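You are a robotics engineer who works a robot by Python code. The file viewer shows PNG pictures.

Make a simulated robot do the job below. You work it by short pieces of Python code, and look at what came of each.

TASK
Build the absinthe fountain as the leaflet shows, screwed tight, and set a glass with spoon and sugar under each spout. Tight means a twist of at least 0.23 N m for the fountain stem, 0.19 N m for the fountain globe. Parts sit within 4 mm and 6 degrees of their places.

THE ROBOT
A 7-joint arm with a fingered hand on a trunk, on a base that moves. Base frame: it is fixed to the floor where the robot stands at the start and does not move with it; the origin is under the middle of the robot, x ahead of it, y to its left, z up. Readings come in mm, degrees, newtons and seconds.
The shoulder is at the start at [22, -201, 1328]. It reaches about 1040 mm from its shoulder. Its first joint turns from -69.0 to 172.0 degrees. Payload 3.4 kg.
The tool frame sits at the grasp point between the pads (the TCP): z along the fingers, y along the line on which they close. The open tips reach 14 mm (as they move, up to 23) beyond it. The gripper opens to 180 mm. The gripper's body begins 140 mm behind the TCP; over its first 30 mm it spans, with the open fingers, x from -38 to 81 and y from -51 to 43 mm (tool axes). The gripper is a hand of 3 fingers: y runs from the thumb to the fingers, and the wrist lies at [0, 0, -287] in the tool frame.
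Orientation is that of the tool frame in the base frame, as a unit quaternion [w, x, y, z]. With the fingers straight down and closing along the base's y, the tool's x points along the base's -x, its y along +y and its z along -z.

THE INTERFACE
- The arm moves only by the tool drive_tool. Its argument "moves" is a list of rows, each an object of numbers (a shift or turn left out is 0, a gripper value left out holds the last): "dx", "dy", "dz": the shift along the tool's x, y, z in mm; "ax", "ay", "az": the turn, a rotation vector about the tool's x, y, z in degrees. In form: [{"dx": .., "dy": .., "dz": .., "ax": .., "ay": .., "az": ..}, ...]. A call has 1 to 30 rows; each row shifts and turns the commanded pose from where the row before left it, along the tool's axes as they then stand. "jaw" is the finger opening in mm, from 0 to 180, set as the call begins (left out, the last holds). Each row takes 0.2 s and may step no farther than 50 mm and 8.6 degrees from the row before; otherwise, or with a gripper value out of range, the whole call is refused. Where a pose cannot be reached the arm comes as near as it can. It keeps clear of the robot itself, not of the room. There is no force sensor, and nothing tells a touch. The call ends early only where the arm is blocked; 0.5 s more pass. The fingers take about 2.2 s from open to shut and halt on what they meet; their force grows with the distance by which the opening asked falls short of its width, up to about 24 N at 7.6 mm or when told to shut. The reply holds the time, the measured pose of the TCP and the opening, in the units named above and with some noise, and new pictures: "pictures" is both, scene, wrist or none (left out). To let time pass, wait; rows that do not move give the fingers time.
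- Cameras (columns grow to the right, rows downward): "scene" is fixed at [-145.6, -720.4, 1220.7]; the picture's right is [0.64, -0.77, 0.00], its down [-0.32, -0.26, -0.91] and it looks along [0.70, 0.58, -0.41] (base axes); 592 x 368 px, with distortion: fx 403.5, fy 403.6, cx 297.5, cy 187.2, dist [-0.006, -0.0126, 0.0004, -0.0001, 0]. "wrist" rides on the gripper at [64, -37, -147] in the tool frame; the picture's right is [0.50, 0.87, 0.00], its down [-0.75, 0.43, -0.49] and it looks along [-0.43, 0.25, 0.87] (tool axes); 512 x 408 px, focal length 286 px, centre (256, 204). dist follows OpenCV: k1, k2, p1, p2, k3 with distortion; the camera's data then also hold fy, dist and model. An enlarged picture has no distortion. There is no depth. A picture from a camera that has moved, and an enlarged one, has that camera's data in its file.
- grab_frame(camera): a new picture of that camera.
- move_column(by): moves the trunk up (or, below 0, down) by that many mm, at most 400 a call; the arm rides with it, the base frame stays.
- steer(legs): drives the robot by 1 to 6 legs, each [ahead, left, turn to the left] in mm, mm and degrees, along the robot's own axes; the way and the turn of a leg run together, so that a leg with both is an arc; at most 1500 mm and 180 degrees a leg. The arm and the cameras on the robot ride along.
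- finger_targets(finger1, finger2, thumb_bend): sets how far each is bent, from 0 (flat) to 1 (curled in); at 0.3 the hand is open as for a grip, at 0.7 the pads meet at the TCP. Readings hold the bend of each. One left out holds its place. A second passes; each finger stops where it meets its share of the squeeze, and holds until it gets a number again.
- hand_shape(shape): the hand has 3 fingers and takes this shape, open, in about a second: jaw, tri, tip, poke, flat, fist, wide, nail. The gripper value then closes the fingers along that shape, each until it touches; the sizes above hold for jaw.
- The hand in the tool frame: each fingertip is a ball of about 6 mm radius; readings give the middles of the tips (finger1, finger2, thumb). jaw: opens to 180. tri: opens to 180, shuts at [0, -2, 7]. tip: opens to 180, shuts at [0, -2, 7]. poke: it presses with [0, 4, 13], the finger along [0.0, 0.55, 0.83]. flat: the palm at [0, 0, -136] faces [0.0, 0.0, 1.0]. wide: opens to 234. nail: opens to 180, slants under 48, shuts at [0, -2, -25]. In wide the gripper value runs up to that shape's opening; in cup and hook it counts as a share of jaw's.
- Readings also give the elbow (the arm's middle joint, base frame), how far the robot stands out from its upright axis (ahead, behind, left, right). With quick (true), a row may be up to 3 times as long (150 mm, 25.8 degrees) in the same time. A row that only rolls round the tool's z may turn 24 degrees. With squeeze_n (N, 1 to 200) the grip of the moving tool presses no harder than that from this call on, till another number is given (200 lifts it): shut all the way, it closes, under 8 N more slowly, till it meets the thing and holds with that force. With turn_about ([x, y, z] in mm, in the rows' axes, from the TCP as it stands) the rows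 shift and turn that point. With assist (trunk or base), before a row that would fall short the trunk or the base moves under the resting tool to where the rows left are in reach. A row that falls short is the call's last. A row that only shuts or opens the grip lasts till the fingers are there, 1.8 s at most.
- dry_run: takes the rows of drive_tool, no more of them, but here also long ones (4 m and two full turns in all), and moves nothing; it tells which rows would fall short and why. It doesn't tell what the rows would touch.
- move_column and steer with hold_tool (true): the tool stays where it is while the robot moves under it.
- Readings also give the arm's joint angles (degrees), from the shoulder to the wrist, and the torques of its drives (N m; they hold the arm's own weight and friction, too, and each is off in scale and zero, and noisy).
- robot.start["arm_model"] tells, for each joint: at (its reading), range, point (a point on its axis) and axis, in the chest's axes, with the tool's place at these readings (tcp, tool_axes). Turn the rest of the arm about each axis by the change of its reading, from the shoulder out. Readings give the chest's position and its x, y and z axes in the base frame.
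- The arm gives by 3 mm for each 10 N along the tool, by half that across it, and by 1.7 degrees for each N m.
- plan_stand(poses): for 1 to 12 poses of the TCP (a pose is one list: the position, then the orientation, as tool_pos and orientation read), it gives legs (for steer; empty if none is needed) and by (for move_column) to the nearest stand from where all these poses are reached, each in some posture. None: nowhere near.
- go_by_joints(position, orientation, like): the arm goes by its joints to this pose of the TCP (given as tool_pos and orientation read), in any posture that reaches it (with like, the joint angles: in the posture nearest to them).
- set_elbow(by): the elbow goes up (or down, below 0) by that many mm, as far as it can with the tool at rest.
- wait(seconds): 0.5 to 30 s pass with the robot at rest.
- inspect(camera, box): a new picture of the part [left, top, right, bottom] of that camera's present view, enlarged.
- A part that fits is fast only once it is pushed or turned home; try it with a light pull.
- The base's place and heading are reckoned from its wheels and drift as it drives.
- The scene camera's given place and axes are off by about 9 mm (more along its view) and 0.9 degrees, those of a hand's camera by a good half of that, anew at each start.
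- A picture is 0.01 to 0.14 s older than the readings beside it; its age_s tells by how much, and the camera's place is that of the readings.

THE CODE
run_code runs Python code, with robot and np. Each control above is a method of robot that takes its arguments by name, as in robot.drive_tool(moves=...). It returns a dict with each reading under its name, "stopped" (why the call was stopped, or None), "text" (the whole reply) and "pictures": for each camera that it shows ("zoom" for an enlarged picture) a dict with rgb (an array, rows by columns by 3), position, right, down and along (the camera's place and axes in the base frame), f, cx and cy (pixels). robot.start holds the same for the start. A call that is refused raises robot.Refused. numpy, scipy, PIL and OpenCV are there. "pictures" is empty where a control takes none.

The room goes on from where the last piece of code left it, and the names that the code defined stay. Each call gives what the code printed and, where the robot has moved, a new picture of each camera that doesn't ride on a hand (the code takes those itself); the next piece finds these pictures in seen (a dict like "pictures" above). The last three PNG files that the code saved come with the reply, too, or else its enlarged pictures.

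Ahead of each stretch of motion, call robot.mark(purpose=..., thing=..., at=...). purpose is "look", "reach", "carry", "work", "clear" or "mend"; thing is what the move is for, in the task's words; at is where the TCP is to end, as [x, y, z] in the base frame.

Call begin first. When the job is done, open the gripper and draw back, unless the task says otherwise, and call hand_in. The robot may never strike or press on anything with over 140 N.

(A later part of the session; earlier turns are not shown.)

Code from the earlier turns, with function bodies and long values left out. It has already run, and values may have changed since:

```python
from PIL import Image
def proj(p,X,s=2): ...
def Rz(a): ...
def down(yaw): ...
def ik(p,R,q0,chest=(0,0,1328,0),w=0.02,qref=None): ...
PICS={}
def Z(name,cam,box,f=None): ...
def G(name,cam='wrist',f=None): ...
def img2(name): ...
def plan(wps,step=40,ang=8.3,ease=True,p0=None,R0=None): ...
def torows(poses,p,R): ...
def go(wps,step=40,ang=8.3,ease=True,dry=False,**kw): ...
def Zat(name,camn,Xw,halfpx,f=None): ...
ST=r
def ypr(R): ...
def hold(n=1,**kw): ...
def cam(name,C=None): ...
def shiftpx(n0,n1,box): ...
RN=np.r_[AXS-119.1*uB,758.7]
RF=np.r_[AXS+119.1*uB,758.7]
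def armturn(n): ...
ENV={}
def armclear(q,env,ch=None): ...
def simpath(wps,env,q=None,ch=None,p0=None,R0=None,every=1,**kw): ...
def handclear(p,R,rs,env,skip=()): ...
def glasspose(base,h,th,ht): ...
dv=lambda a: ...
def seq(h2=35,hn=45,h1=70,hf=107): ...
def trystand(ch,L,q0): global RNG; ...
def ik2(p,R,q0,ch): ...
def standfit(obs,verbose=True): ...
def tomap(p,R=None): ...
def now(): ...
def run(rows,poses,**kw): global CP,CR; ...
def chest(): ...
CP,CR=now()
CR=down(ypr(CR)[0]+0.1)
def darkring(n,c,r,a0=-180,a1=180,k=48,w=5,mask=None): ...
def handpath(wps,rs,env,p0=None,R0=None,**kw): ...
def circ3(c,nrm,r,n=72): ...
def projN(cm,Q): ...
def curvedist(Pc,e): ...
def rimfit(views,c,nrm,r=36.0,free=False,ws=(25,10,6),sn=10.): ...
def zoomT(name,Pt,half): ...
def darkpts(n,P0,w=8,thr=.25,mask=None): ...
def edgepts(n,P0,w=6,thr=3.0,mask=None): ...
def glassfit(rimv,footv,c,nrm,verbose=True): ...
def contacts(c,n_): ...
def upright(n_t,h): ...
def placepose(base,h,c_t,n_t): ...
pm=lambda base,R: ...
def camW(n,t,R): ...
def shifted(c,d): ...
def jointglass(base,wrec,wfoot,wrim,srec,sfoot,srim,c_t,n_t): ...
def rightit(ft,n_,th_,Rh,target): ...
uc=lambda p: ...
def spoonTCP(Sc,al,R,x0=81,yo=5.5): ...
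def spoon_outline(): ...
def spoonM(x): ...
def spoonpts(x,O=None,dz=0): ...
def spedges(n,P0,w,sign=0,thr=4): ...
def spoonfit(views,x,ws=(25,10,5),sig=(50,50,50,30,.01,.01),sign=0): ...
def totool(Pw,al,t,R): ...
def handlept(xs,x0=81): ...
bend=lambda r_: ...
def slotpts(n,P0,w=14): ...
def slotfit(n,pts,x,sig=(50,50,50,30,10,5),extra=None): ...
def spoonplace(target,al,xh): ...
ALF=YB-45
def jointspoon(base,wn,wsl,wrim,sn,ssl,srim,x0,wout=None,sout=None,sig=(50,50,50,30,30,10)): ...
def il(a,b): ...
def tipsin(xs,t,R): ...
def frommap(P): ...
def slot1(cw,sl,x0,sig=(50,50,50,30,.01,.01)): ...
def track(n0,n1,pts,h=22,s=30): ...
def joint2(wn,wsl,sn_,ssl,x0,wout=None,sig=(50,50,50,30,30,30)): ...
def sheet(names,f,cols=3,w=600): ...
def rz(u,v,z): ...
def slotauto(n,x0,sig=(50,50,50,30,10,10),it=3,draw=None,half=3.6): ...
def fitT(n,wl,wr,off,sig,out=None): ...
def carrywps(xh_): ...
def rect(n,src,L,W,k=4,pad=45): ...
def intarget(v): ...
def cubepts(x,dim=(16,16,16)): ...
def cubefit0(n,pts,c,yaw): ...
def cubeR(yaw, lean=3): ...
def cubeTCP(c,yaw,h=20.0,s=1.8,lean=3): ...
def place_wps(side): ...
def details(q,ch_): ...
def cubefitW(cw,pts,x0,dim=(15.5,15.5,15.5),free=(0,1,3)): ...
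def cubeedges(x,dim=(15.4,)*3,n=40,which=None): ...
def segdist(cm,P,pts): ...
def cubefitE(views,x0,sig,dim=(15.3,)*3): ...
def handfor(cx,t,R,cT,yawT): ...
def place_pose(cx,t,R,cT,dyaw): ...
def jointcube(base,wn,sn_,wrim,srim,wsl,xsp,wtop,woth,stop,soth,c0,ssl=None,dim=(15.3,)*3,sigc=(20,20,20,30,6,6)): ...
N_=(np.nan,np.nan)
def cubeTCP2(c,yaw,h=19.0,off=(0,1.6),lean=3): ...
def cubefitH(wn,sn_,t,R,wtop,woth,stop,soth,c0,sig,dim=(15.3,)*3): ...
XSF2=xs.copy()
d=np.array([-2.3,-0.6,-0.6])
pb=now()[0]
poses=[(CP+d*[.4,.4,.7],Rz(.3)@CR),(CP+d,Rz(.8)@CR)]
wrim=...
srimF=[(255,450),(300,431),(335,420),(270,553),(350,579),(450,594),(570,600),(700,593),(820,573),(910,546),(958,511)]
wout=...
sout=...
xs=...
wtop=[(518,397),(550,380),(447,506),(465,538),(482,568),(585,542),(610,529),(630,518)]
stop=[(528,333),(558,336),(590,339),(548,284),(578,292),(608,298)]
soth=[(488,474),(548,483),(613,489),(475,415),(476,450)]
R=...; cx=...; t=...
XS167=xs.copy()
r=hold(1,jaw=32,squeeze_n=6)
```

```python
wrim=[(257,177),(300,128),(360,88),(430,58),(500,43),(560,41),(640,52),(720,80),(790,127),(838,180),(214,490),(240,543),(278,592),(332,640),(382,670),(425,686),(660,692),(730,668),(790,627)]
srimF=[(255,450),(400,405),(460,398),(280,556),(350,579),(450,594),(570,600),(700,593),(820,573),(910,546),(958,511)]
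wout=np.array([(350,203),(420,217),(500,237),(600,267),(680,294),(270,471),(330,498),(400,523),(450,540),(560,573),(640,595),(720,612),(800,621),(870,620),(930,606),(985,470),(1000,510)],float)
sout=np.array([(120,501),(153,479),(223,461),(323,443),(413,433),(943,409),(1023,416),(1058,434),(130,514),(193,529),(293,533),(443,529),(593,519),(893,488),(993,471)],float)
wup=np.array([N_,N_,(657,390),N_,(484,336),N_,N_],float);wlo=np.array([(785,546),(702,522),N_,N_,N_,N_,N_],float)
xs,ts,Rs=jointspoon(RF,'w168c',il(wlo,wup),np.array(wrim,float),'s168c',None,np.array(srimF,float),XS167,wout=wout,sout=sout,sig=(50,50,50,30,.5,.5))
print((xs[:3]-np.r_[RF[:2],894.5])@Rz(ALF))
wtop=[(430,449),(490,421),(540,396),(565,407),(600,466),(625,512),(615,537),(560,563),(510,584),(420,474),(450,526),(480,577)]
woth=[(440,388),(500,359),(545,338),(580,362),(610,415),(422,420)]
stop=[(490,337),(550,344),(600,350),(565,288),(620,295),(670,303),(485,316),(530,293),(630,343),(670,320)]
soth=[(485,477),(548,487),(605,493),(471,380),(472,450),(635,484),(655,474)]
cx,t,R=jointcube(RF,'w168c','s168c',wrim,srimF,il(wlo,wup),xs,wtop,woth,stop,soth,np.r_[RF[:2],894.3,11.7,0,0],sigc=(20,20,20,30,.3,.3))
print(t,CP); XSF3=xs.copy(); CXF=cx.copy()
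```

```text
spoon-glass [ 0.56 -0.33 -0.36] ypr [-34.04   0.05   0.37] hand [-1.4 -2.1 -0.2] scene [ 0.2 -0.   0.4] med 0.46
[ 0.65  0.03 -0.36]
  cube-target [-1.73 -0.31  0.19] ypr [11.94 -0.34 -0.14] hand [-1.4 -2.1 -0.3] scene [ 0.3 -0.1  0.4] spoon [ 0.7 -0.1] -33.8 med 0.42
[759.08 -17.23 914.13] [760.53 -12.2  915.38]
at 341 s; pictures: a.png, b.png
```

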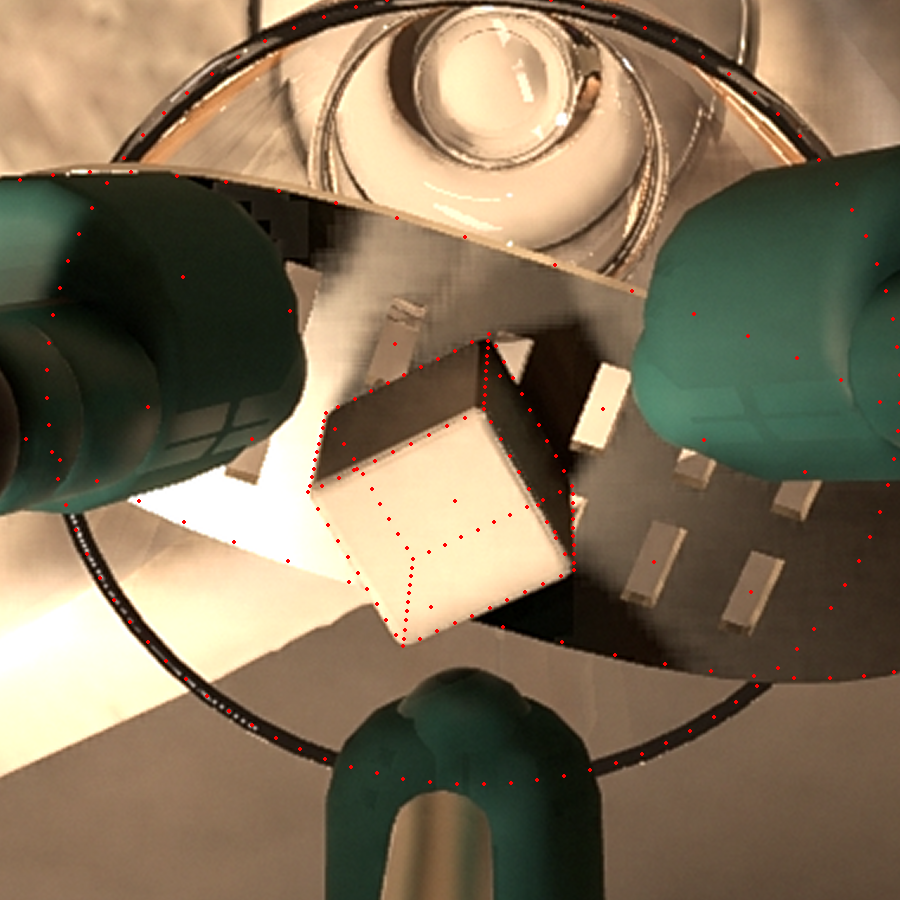

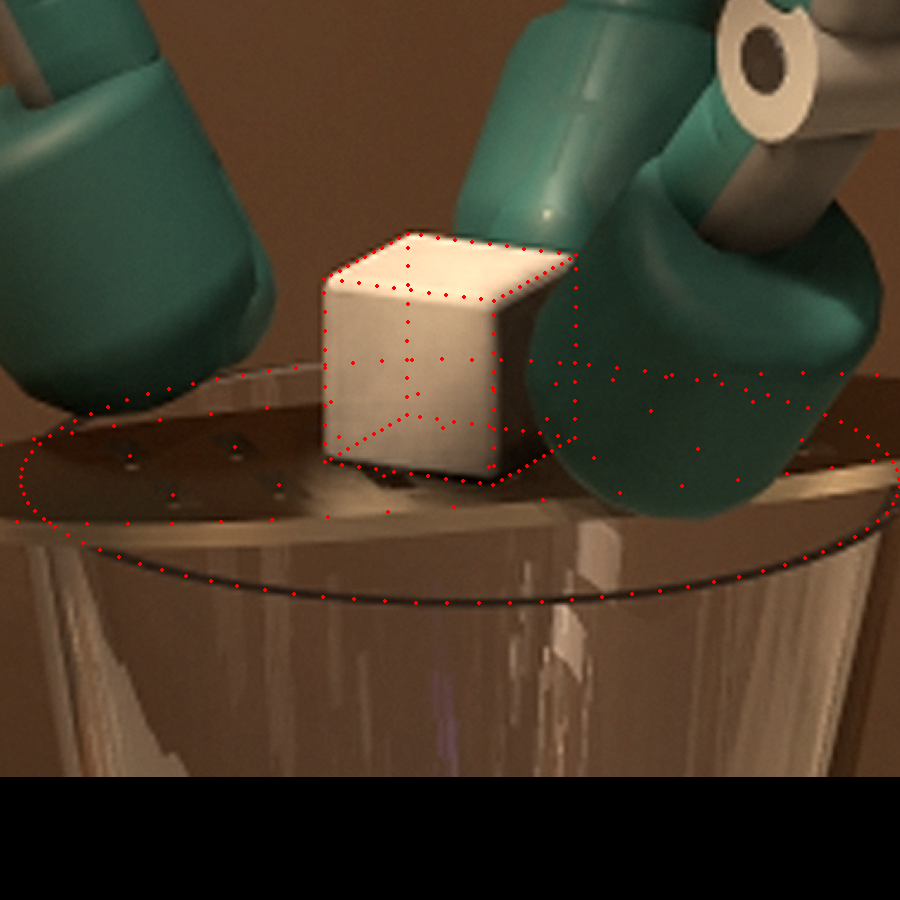

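```python
import inspect as _i
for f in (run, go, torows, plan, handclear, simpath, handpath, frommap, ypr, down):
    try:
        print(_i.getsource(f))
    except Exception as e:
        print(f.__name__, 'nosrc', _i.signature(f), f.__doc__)
print(CP, ypr(CR))
print(type(ENV), len(ENV))
```

```text
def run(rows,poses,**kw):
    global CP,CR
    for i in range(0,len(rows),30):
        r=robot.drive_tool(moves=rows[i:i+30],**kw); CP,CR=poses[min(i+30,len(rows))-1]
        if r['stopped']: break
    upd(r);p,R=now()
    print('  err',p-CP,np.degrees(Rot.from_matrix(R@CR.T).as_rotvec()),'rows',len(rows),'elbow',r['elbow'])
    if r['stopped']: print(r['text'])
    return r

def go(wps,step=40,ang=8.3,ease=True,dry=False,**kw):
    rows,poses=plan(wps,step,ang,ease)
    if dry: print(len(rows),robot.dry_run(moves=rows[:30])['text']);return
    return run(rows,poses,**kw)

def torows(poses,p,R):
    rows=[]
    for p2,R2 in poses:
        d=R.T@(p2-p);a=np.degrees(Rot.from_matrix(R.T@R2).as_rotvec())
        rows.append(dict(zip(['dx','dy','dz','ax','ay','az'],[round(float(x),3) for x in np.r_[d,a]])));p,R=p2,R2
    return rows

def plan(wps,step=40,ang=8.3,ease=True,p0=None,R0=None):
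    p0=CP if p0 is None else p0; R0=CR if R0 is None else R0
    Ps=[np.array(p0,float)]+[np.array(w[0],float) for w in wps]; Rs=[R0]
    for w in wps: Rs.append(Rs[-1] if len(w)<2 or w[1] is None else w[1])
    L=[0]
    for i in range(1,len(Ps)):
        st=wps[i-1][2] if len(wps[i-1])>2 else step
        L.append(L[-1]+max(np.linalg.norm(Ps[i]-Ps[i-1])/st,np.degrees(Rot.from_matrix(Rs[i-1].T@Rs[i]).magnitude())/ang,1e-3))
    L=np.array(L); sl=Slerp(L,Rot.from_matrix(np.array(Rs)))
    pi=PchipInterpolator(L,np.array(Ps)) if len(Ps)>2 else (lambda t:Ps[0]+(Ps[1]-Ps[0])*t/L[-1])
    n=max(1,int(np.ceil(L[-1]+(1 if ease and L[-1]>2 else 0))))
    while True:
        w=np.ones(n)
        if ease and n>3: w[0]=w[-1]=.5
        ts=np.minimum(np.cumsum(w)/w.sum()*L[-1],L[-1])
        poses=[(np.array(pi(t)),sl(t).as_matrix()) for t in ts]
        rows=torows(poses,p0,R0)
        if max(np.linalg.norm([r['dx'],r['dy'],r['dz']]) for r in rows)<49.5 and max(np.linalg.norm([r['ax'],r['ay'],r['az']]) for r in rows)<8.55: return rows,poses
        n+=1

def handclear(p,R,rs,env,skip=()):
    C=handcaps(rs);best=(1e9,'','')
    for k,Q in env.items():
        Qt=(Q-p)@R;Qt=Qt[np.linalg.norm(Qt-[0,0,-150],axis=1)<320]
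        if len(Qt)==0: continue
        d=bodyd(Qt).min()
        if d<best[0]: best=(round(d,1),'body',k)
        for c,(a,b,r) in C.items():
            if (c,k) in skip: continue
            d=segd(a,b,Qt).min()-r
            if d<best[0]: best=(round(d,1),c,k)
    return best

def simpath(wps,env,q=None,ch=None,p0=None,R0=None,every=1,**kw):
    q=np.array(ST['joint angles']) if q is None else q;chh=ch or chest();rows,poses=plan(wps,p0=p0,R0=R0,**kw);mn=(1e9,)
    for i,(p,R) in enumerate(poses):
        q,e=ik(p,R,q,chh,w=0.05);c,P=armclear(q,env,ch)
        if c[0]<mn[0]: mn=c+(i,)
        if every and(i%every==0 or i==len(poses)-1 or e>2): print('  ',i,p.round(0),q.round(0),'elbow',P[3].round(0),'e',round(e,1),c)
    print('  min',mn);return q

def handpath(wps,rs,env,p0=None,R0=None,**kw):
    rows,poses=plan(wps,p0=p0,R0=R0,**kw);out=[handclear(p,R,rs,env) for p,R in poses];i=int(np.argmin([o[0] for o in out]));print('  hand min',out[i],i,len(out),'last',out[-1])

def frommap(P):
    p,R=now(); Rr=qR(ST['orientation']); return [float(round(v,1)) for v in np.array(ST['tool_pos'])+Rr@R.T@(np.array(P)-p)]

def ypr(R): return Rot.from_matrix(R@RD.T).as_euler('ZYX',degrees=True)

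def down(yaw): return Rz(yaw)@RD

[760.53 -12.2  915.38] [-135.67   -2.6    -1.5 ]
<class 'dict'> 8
at 341 s; pictures: none, as the robot has not moved
```

```python
print(list(ENV.keys()))
out=dv(14)
print(out)
ex=[(CP+[0,0,7],CR),(CP+out*3+[0,0,14],CR),(CP+out*20+[0,0,16],CR),(CP+out*48+[0,0,18],CR)]
for p,R in ex: print(p.round(1),handclear(p,R,22,ENV))
p0=ex[-1][0]
wps=[(CP+out*80+[0,0,26],CR),(np.array([835.,-70,965]),CR),(np.array([797.,-160,985]),CR),(np.array([695.,-330,1000]),down(235))]
rows,poses=plan(wps,p0=p0,R0=CR)
for p,R in poses: print(p.round(0),ypr(R).round(0),handclear(p,R,22,ENV))
q=simpath(wps,ENV,p0=p0,R0=CR)
print(ST['joint angles'], ST['elbow'], chest())
```

```text
['globe', 'stem', 'armN', 'armF', 'lid', 'leaflet', 'G1', 'G2']
[0.97 0.24 0.  ]
[760.5 -12.2 922.4] (np.float64(18.2), 'f1d', 'G1')
[763.4 -11.5 929.4] (np.float64(20.8), 'f2d', 'armF')
[779.9  -7.4 931.4] (np.float64(19.2), 'f2d', 'armF')
[807.1  -0.6 933.4] (np.float64(29.0), 'f2d', 'G1')
[830.   6. 938.] [-136.   -3.   -2.] (np.float64(42.2), 'f2d', 'G1')
[838.  -4. 948.] [-136.   -3.   -2.] (np.float64(53.3), 'thd', 'G1')
[836. -48. 960.] [-136.   -3.   -2.] (np.float64(38.9), 'thm', 'armF')
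[832. -86. 969.] [-136.   -3.   -2.] (np.float64(46.2), 'thp', 'armF')
[ 818. -120.  978.] [-136.   -3.   -2.] (np.float64(56.4), 'thp', 'armF')
[ 800. -154.  984.] [-136.   -3.   -2.] (np.float64(68.6), 'thp', 'globe')
[ 784. -186.  988.] [-134.   -2.   -1.] (np.float64(73.7), 'thp', 'globe')
[ 766. -219.  992.] [-132.   -2.   -1.] (np.float64(77.8), 'f1m', 'leaflet')
[ 747. -251.  996.] [-130.   -1.   -1.] (np.float64(93.3), 'f1m', 'leaflet')
[ 727. -283.  998.] [-128.   -1.   -0.] (np.float64(112.0), 'f1m', 'leaflet')
[ 706. -315. 1000.] [-126.   -0.   -0.] (np.float64(131.1), 'f1m', 'leaflet')
[ 695. -330. 1000.] [-125.    0.    0.] (np.float64(140.9), 'f1m', 'leaflet')
   0 [830.   6. 938.] [  83.   21.  -69.   36. -107.   97. -101.] elbow [ 567. -216. 1187.] e 0.1 (40, 'fore2', 'lid')
   1 [838.  -4. 948.] [  84.   21.  -69.   34. -107.   98. -103.] elbow [ 568. -216. 1194.] e 0.0 (50, 'fore2', 'lid')
   2 [836. -48. 960.] [  83.   27.  -69.   41. -106.  100. -102.] elbow [ 568. -261. 1193.] e 0.0 (81, 'fore2', 'lid')
   3 [832. -86. 969.] [  83.   33.  -68.   47. -105.  101. -102.] elbow [ 565. -298. 1194.] e 0.0 (106, 'fore2', 'lid')
   4 [ 818. -120.  978.] [  82.   39.  -68.   54. -104.  103. -101.] elbow [ 557. -338. 1193.] e 0.0 (109, 'wrist', 'globe')
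   5 [ 800. -154.  984.] [  81.   45.  -67.   61. -102.  104. -100.] elbow [ 545. -376. 1193.] e 0.0 (110, 'wrist', 'lid')
   6 [ 784. -186.  988.] [  80.   50.  -66.   68. -101.  104. -101.] elbow [ 529. -412. 1193.] e 0.0 (118, 'wrist', 'lid')
   7 [ 766. -219.  992.] [  79.   56.  -66.   74.  -99.  104. -102.] elbow [ 511. -446. 1195.] e 0.0 (130, 'wrist', 'lid')
   8 [ 747. -251.  996.] [  77.   62.  -65.   79.  -98.  104. -105.] elbow [ 489. -478. 1199.] e 0.0 (147, 'wrist', 'lid')
   9 [ 727. -283.  998.] [  76.   68.  -64.   84.  -96.  103. -107.] elbow [ 464. -508. 1204.] e 0.0 (168, 'wrist', 'lid')
   10 [ 706. -315. 1000.] [  75.   74.  -64.   88.  -94.  101. -110.] elbow [ 435. -536. 1212.] e 0.0 (192, 'wrist', 'lid')
   11 [ 695. -330. 1000.] [  74.   77.  -64.   91.  -93.  100. -112.] elbow [ 420. -549. 1216.] e 0.0 (205, 'wrist', 'lid')
  min (40, 'fore2', 'lid', 0)
[78.8, 31.4, -68.7, 62.9, -105.3, 99.3, -85.4] [556.3, -293.5, 1169.0] (np.float64(100.83201346571191), np.float64(-69.37217683284406), np.float64(1237.9999999999998), np.float64(20.296215388888793))
at 341 s; pictures: none, as the robot has not moved
```

```python
wps=[(CP+out*76+[0,0,24],CR),(np.array([832.,-70,962]),CR),(np.array([790.,-160,985]),CR),(np.array([680.,-310,1005]),down(235))]
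rows2,poses2=plan(wps,p0=ex[-1][0],R0=CR,ease=False)
poses=ex+poses2
# soften the end
pl,Rl=poses[-1]; pp,Rp=poses[-2]
poses=poses[:-1]+[(pp+(pl-pp)*0.7,Rl),(pl,Rl)]
rows=torows(poses,CP,CR)
q=np.array(ST['joint angles'])
for (p,R),r in zip(poses,rows):
    q,e=ik(p,R,q,chest(),w=0.05);c,P=armclear(q,ENV,None)
    print(p.round(0),round(np.linalg.norm([r['dx'],r['dy'],r['dz']]),1),handclear(p,R,22,ENV),c,q.round(0))
print(robot.dry_run(moves=rows)['text'])
```

```text
[761. -12. 922.] 7.0 (np.float64(18.2), 'f1d', 'G1') (21, 'fore2', 'lid') [  77.   32.  -69.   62. -104.   99.  -87.]
[763. -11. 929.] 7.6 (np.float64(20.8), 'f2d', 'armF') (25, 'fore2', 'lid') [  78.   31.  -69.   61. -104.  100.  -87.]
[780.  -7. 931.] 17.1 (np.float64(19.2), 'f2d', 'armF') (32, 'fore2', 'lid') [  79.   29.  -69.   56. -105.   99.  -90.]
[807.  -1. 933.] 28.1 (np.float64(29.0), 'f2d', 'G1') (39, 'fore2', 'lid') [  81.   25.  -69.   46. -106.   98.  -95.]
[834.   3. 942.] 28.8 (np.float64(48.2), 'f2d', 'G1') (44, 'fore2', 'lid') [  83.   20.  -70.   34. -107.   98. -102.]
[833. -37. 954.] 41.7 (np.float64(36.8), 'thm', 'armF') (72, 'fore2', 'lid') [  83.   26.  -69.   41. -106.   99. -101.]
[831. -80. 965.] 44.9 (np.float64(41.5), 'thp', 'armF') (101, 'fore2', 'lid') [  83.   32.  -69.   47. -105.  101. -102.]
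[ 817. -116.  975.] 39.6 (np.float64(51.2), 'thp', 'armF') (105, 'wrist', 'globe') [  82.   39.  -68.   54. -104.  103. -100.]
[ 796. -150.  983.] 41.1 (np.float64(63.3), 'thp', 'globe') (105, 'wrist', 'lid') [  81.   45.  -67.   63. -102.  104.  -99.]
[ 776. -184.  989.] 39.3 (np.float64(66.4), 'thp', 'globe') (111, 'wrist', 'lid') [  80.   51.  -66.   70. -100.  104.  -99.]
[ 755. -216.  995.] 39.4 (np.float64(80.1), 'thp', 'globe') (123, 'wrist', 'lid') [  78.   57.  -66.   76.  -99.  104. -101.]
[ 732. -249.  999.] 39.8 (np.float64(102.1), 'thp', 'globe') (139, 'wrist', 'lid') [  77.   63.  -65.   83.  -97.  104. -103.]
[ 707. -280. 1003.] 40.1 (np.float64(116.4), 'cam', 'globe') (160, 'wrist', 'lid') [  76.   70.  -64.   89.  -95.  103. -105.]
[ 688. -301. 1004.] 28.4 (np.float64(128.1), 'cam', 'globe') (177, 'wrist', 'lid') [  75.   75.  -64.   93.  -93.  102. -108.]
[ 680. -310. 1005.] 12.2 (np.float64(134.8), 'cam', 'globe') (185, 'wrist', 'lid') [  75.   77.  -64.   94.  -92.  101. -108.]
every row is in reach
fingertips at the last pose, as now bent (base frame): [[696.0, -302.0, 998.0], [674.0, -333.0, 997.0], [659.0, -298.0, 997.0]]
at 341 s; pictures: scene
```

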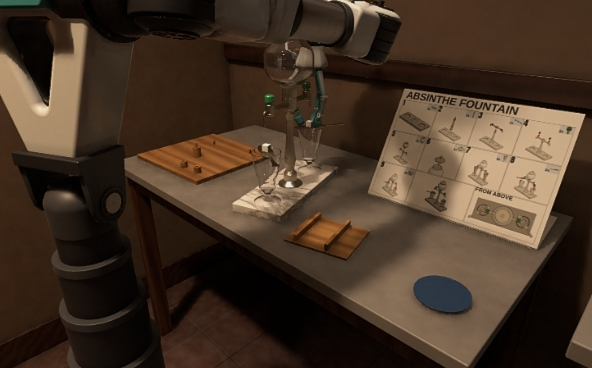

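```python
robot.mark(purpose='clear',thing='sugar cube',at=frommap(poses[-1][0]))
r=run(rows[:9],poses[:9],jaw=32)
if not r['stopped']:
    r=run(rows[9:],poses[9:],jaw=90)
print(r['text'])
```

```text
t 343.7 stop None tcp [792.5, -152.5, 984.0] ypr [-135.67   -2.22   -1.53] gap 32.4
  q [83.9, 44.8, -67.6, 63.9, -101.9, 104.3, -97.1] tau [19.93, 0.85, 6.48, 1.98, 0.98, 0.22, 0.02]
  err [ 0.1  -3.61  0.88] [ 0.28 -0.25 -0.2 ] rows 9 elbow [541.9, -381.0, 1207.8]
t 345.3 stop None tcp [675.1, -310.5, 1005.5] ypr [-125.08    0.31    0.16] gap 89.3
  q [77.3, 75.8, -63.0, 95.8, -92.8, 102.4, -105.8] tau [11.21, 2.9, 7.42, 0.51, 0.94, 0.22, 0.0]
  err [-2.13 -1.43  0.5 ] [ 0.16 -0.31 -0.28] rows 6 elbow [421.8, -550.4, 1220.9]
clock: 345.3
tool_pos: [675.1, -310.5, 1005.5]
orientation: [0.0, 0.887, 0.461, 0.003]
finger_gap: 89.3
shape: jaw
bend: [0.5, 0.5, 0.5]
fingertips: [[43.8, 24.7, 7.4], [-45.1, 26.4, 6.1], [-0.4, -51.0, 7.6]]
joint angles: [77.3, 75.8, -63.0, 95.8, -92.8, 102.4, -105.8]
joint torques: [11.21, 2.9, 7.42, 0.51, 0.94, 0.22, 0.0]
elbow: [421.8, -550.4, 1220.9]
joints allow a turn about the tool's z of: [280.0, -60.0]
trunk travel left (down, up): [-343.0, 200.0]
robot x, y, heading: [80.9, -72.4, 20.5]
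stands out: [559.0, 275.0, 264.0, 645.0]
chest position: [97.2, -74.1, 1237.1]
chest axes: [[0.9367, 0.3477, -0.0418], [-0.3477, 0.9376, 0.0062], [0.0413, 0.0087, 0.9991]]
at 345 s; pictures: scene
```

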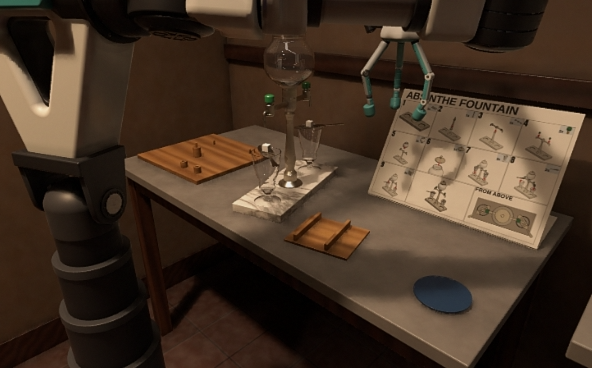

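```python
Zat('s170f','scene',np.r_[RF[:2],903],20,'a.png')
Zat('s170n','scene',np.r_[RN[:2],905],26,'b.png')
Zat('s170a','scene',(640.8,-42.4,960),115,'c.png')
```

```text
at 345 s; pictures: a.png, b.png, c.png
```

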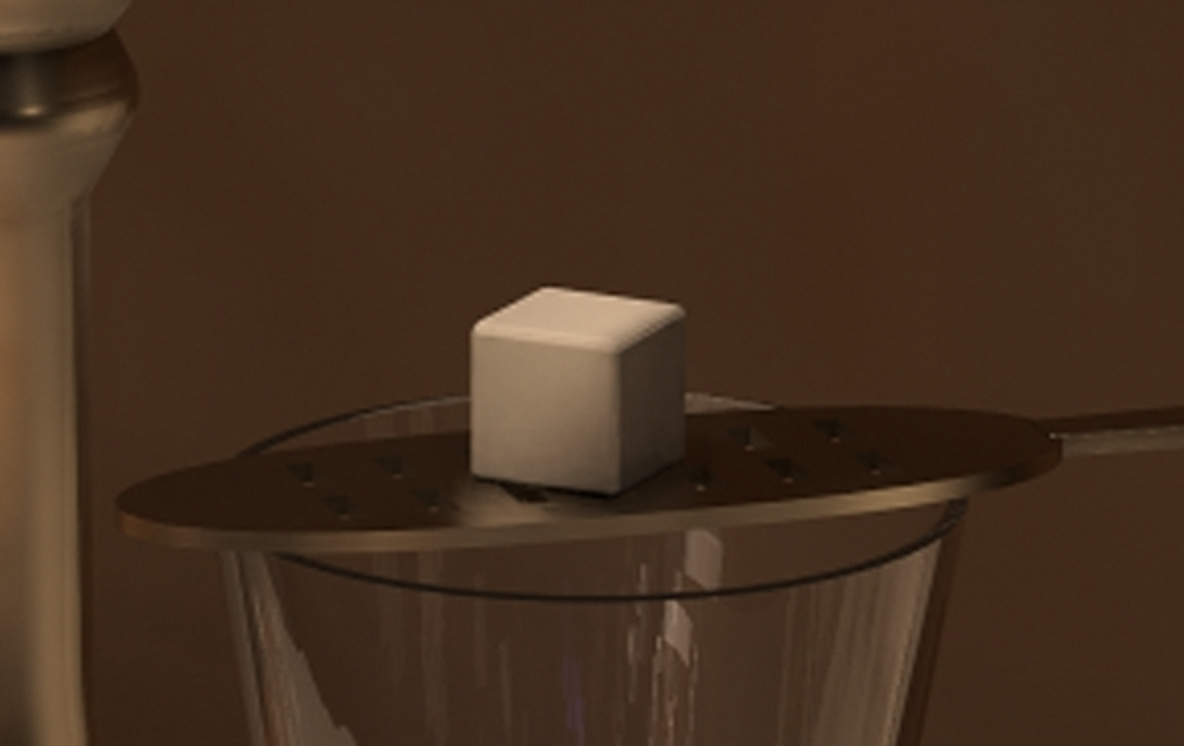

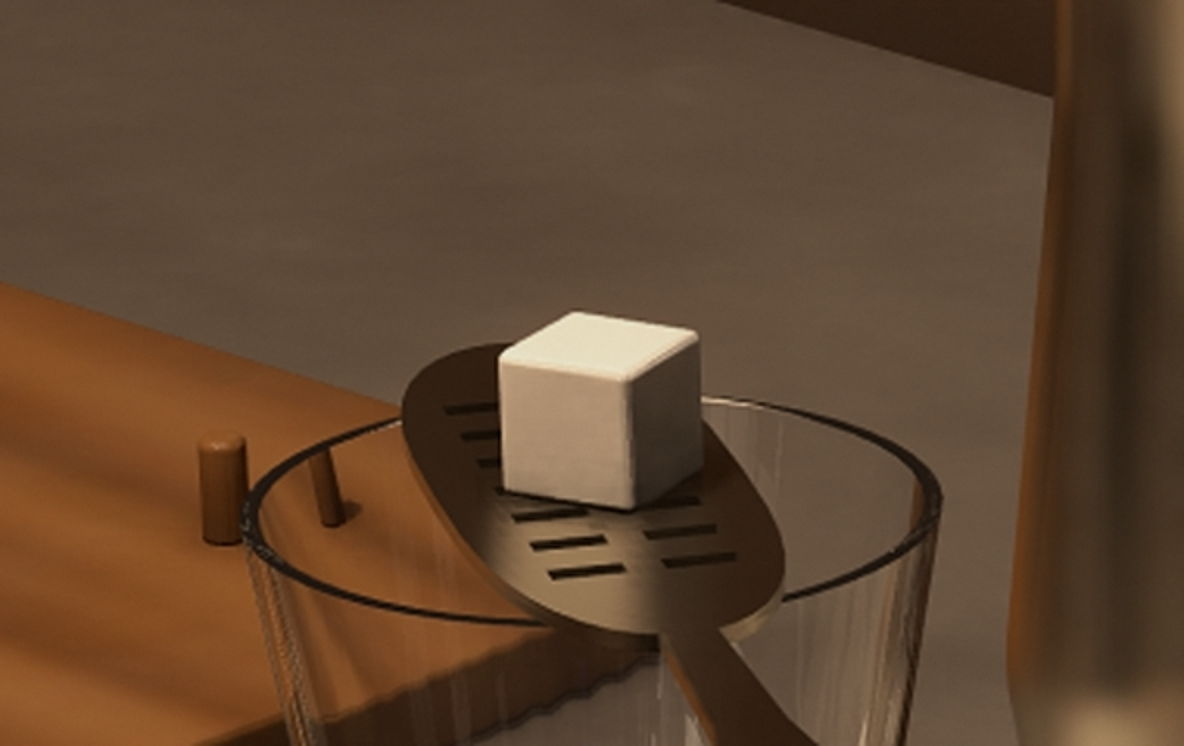

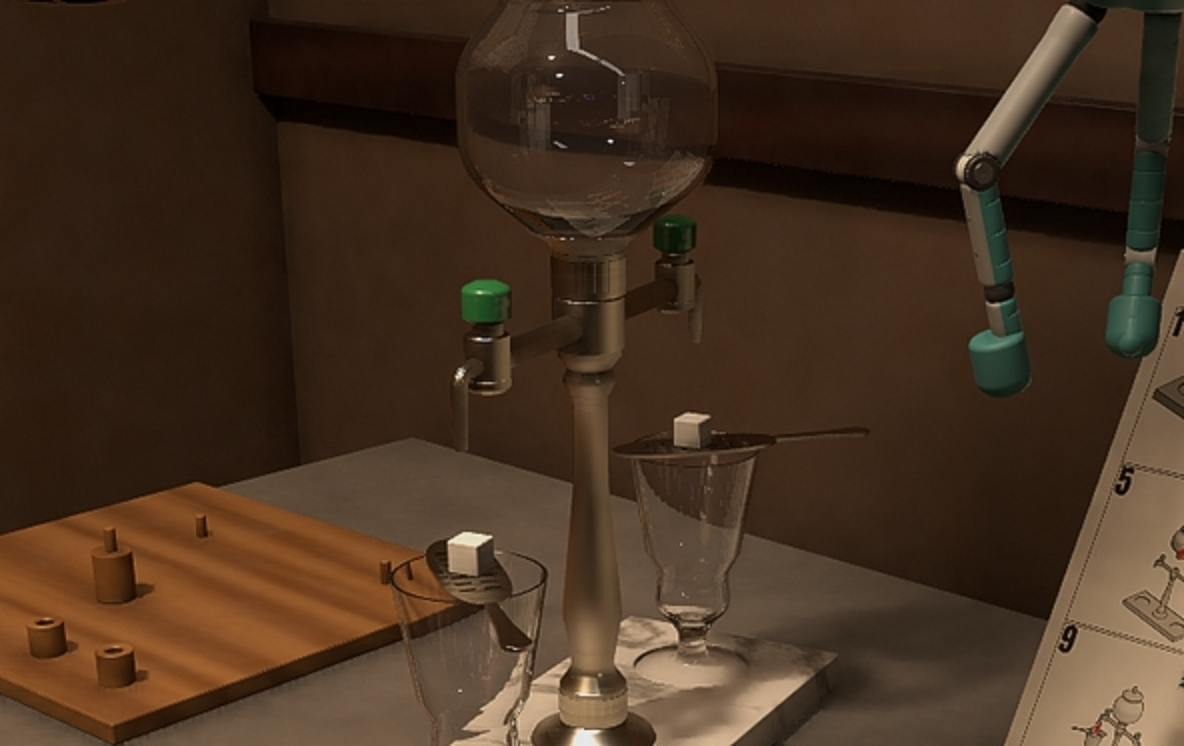

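```python
for a,b,box in [('s168c','s170f',(460,275,700,505)),('s168c','s170f',(100,440,400,570)),('s168c','s170f',(900,395,1180,520)),('s160n','s170n',(490,300,715,520)),('s160n','s170n',(520,540,800,700))]:
    try: print(a,b,box,shiftpx(a,b,box))
    except Exception as e: print(a,b,'fail',e)
Zat('s170t','scene',(640.8,-42.4,990),50)
print('arm turn',armturn('s170t'))
Z('s170l','scene',[240,0,340,62],'a.png')
Z('s170leaf','scene',[360,85,592,255],'b.png')
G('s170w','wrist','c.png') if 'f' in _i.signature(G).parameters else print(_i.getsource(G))
```

```text
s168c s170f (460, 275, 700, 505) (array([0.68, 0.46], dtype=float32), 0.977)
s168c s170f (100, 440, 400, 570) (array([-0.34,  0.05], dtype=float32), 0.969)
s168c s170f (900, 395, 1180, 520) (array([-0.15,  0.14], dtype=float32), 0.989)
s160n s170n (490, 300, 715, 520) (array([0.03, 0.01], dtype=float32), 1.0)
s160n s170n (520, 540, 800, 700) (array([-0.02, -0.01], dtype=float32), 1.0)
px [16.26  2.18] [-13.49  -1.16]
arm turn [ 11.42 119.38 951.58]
at 345 s; pictures: a.png, b.png, c.png
```

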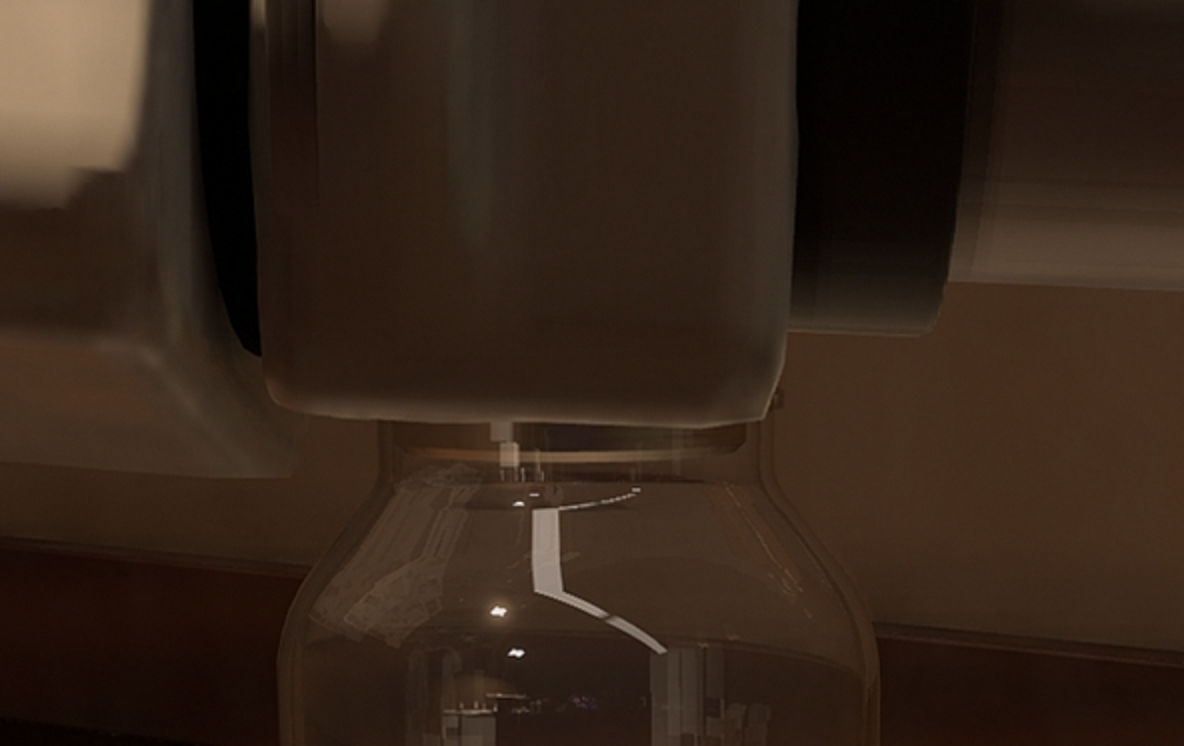

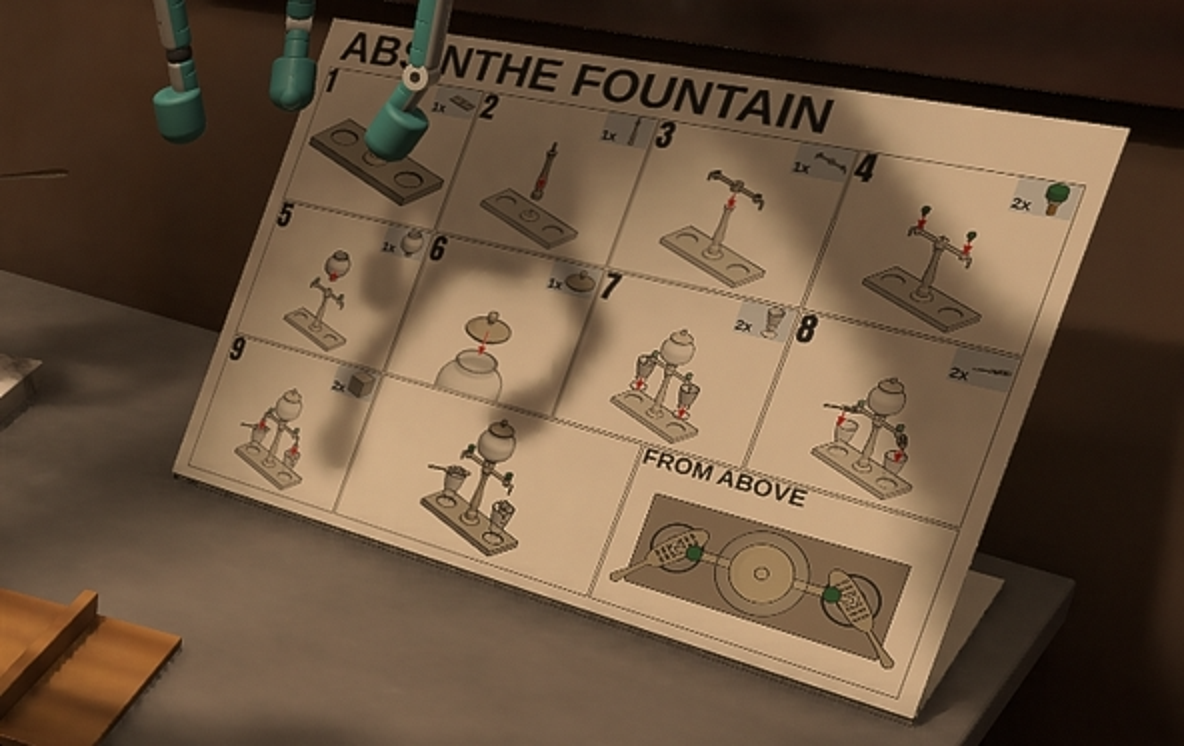

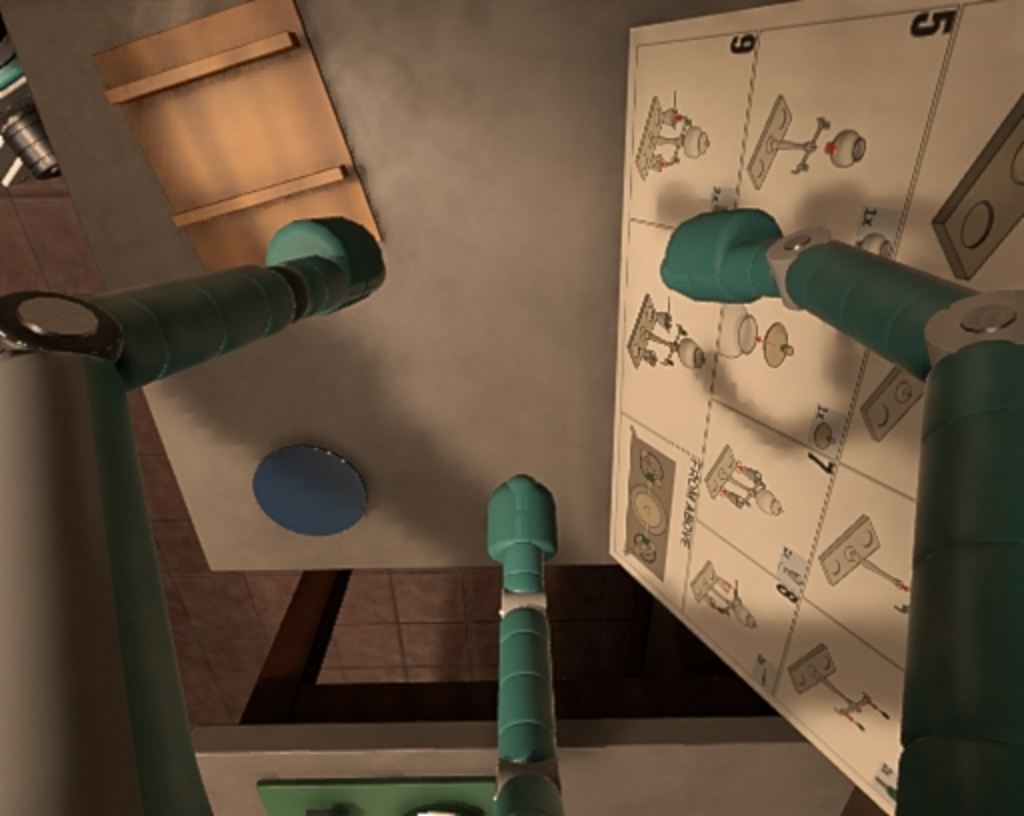

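```python
c=[]
for k,v in PICS.items():
    if v['cam']!='scene' or k.endswith('full'): continue
    try:
        K=cam(k);u=proj(K,np.array([641.3,-41.9,1160.]))
        u2=proj(K,np.array([641.3,-41.9,1170.]))
        if 100<u[0]<1084 and 60<u[1]<700: c.append((k,u.round(0),round(float(np.linalg.norm(u-u2))/10,1)))
    except Exception as e: print(k,e);break
for x in c: print(x)
```

```text
('s0room', array([588.,  63.]), 0.9)
('s1hand', array([435., 158.]), 3.8)
('s59globe', array([582., 171.]), 3.2)
('s80rim', array([587., 210.]), 5.5)
('s82h', array([945., 180.]), 2.7)
('s86e', array([962., 163.]), 2.4)
('s89l', array([599., 356.]), 5.5)
('s90l', array([599., 356.]), 5.5)
('s91l', array([599., 356.]), 5.5)
('s93h', array([622., 271.]), 3.9)
('s96l', array([599., 356.]), 5.5)
('s152arm', array([349., 126.]), 1.8)
('s163a', array([445., 136.]), 2.1)
('s170l', array([575., 350.]), 5.4)
at 345 s; pictures: none, as the robot has not moved
```

```python
Zat('s171l','scene',(641.3,-41.9,1160),50)
for hp in (49,50,48):
    pass
print(PICS['s96l'].keys())
print({k:PICS['s96l'][k] for k in ('f','cx','cy')},{k:PICS['s171l'][k] for k in ('f','cx','cy')})
import cv2
def warp(src,dst):
    A=cam(src);B=cam(dst)
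    def KR(p): return np.array([[p['f'],0,p['cx']],[0,p['f'],p['cy']],[0,0,1]])@np.array([p['right'],p['down'],p['along']])
    H=np.diag([2,2,1])@KR(B)@np.linalg.inv(KR(A))@np.diag([.5,.5,1])
    return cv2.warpPerspective(np.asarray(img2(src)),H,img2(dst).size)
a=np.asarray(img2('s96l'))[150:600,300:900];b=warp('s171l','s96l')[150:600,300:900]
g=lambda x:(np.clip((x/255.)**0.6*1.15,0,1)*255).astype(np.uint8)
Image.fromarray(np.hstack([g(a),g(b)])).save('a.png')
```

```text
dict_keys(['position', 'right', 'down', 'along', 'f', 'cx', 'cy', 'age_s', 'rgb', 'cam', 'stand', 'tp', 'tR', 'tips'])
{'f': 2430.4, 'cx': 353.3, 'cy': 1132.2} {'f': 2382.6, 'cx': 346.3, 'cy': 1110.6}
at 345 s; pictures: a.png
```

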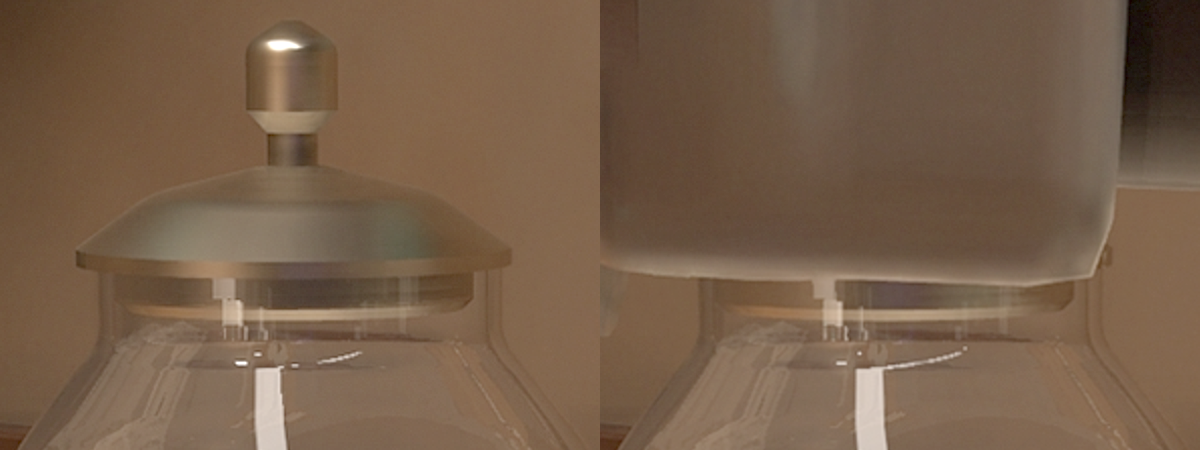

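```python
a=robot.start['pictures']['scene']['rgb'];b=robot.grab_frame(camera='scene')['pictures']['scene']['rgb']
g=lambda x:(np.clip((np.asarray(x)/255.)**0.7*1.1,0,1)*255).astype(np.uint8)
im=Image.fromarray(np.vstack([g(a),g(b)]));im.resize((im.width*2,im.height*2),Image.BICUBIC).save('a.png')
```

```text
at 345 s; pictures: a.png
```

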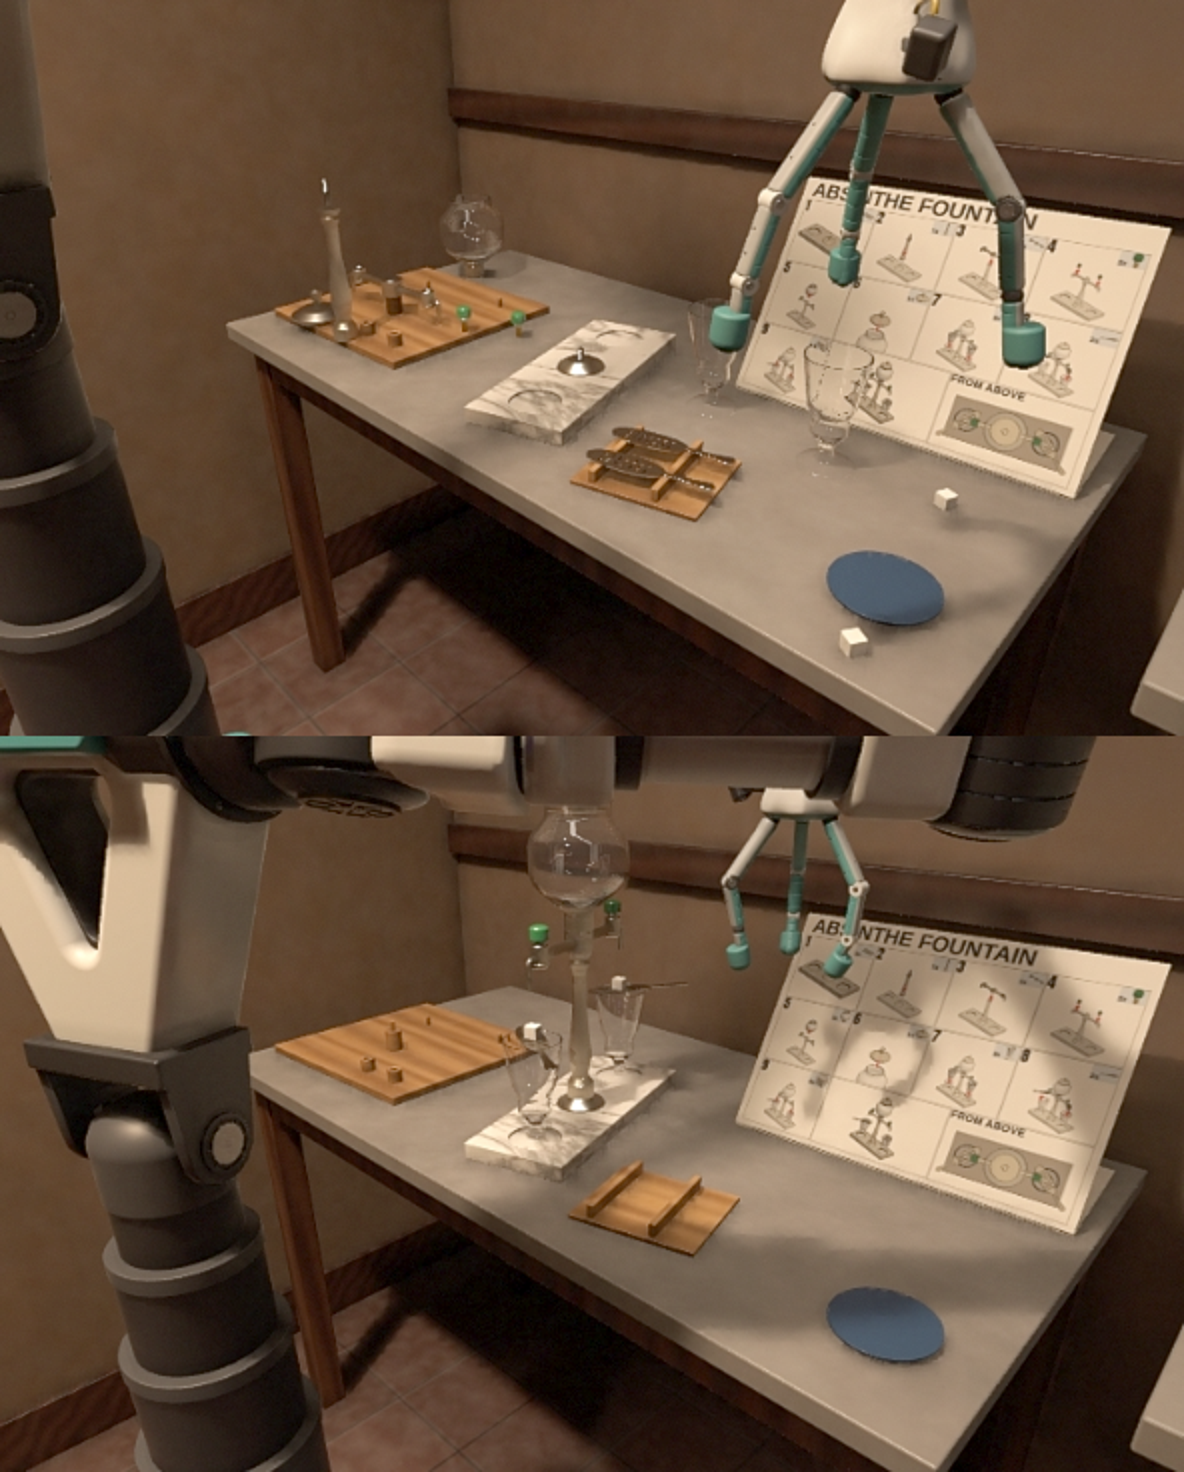

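Request:
hand_in()

```text
Handed in.
```

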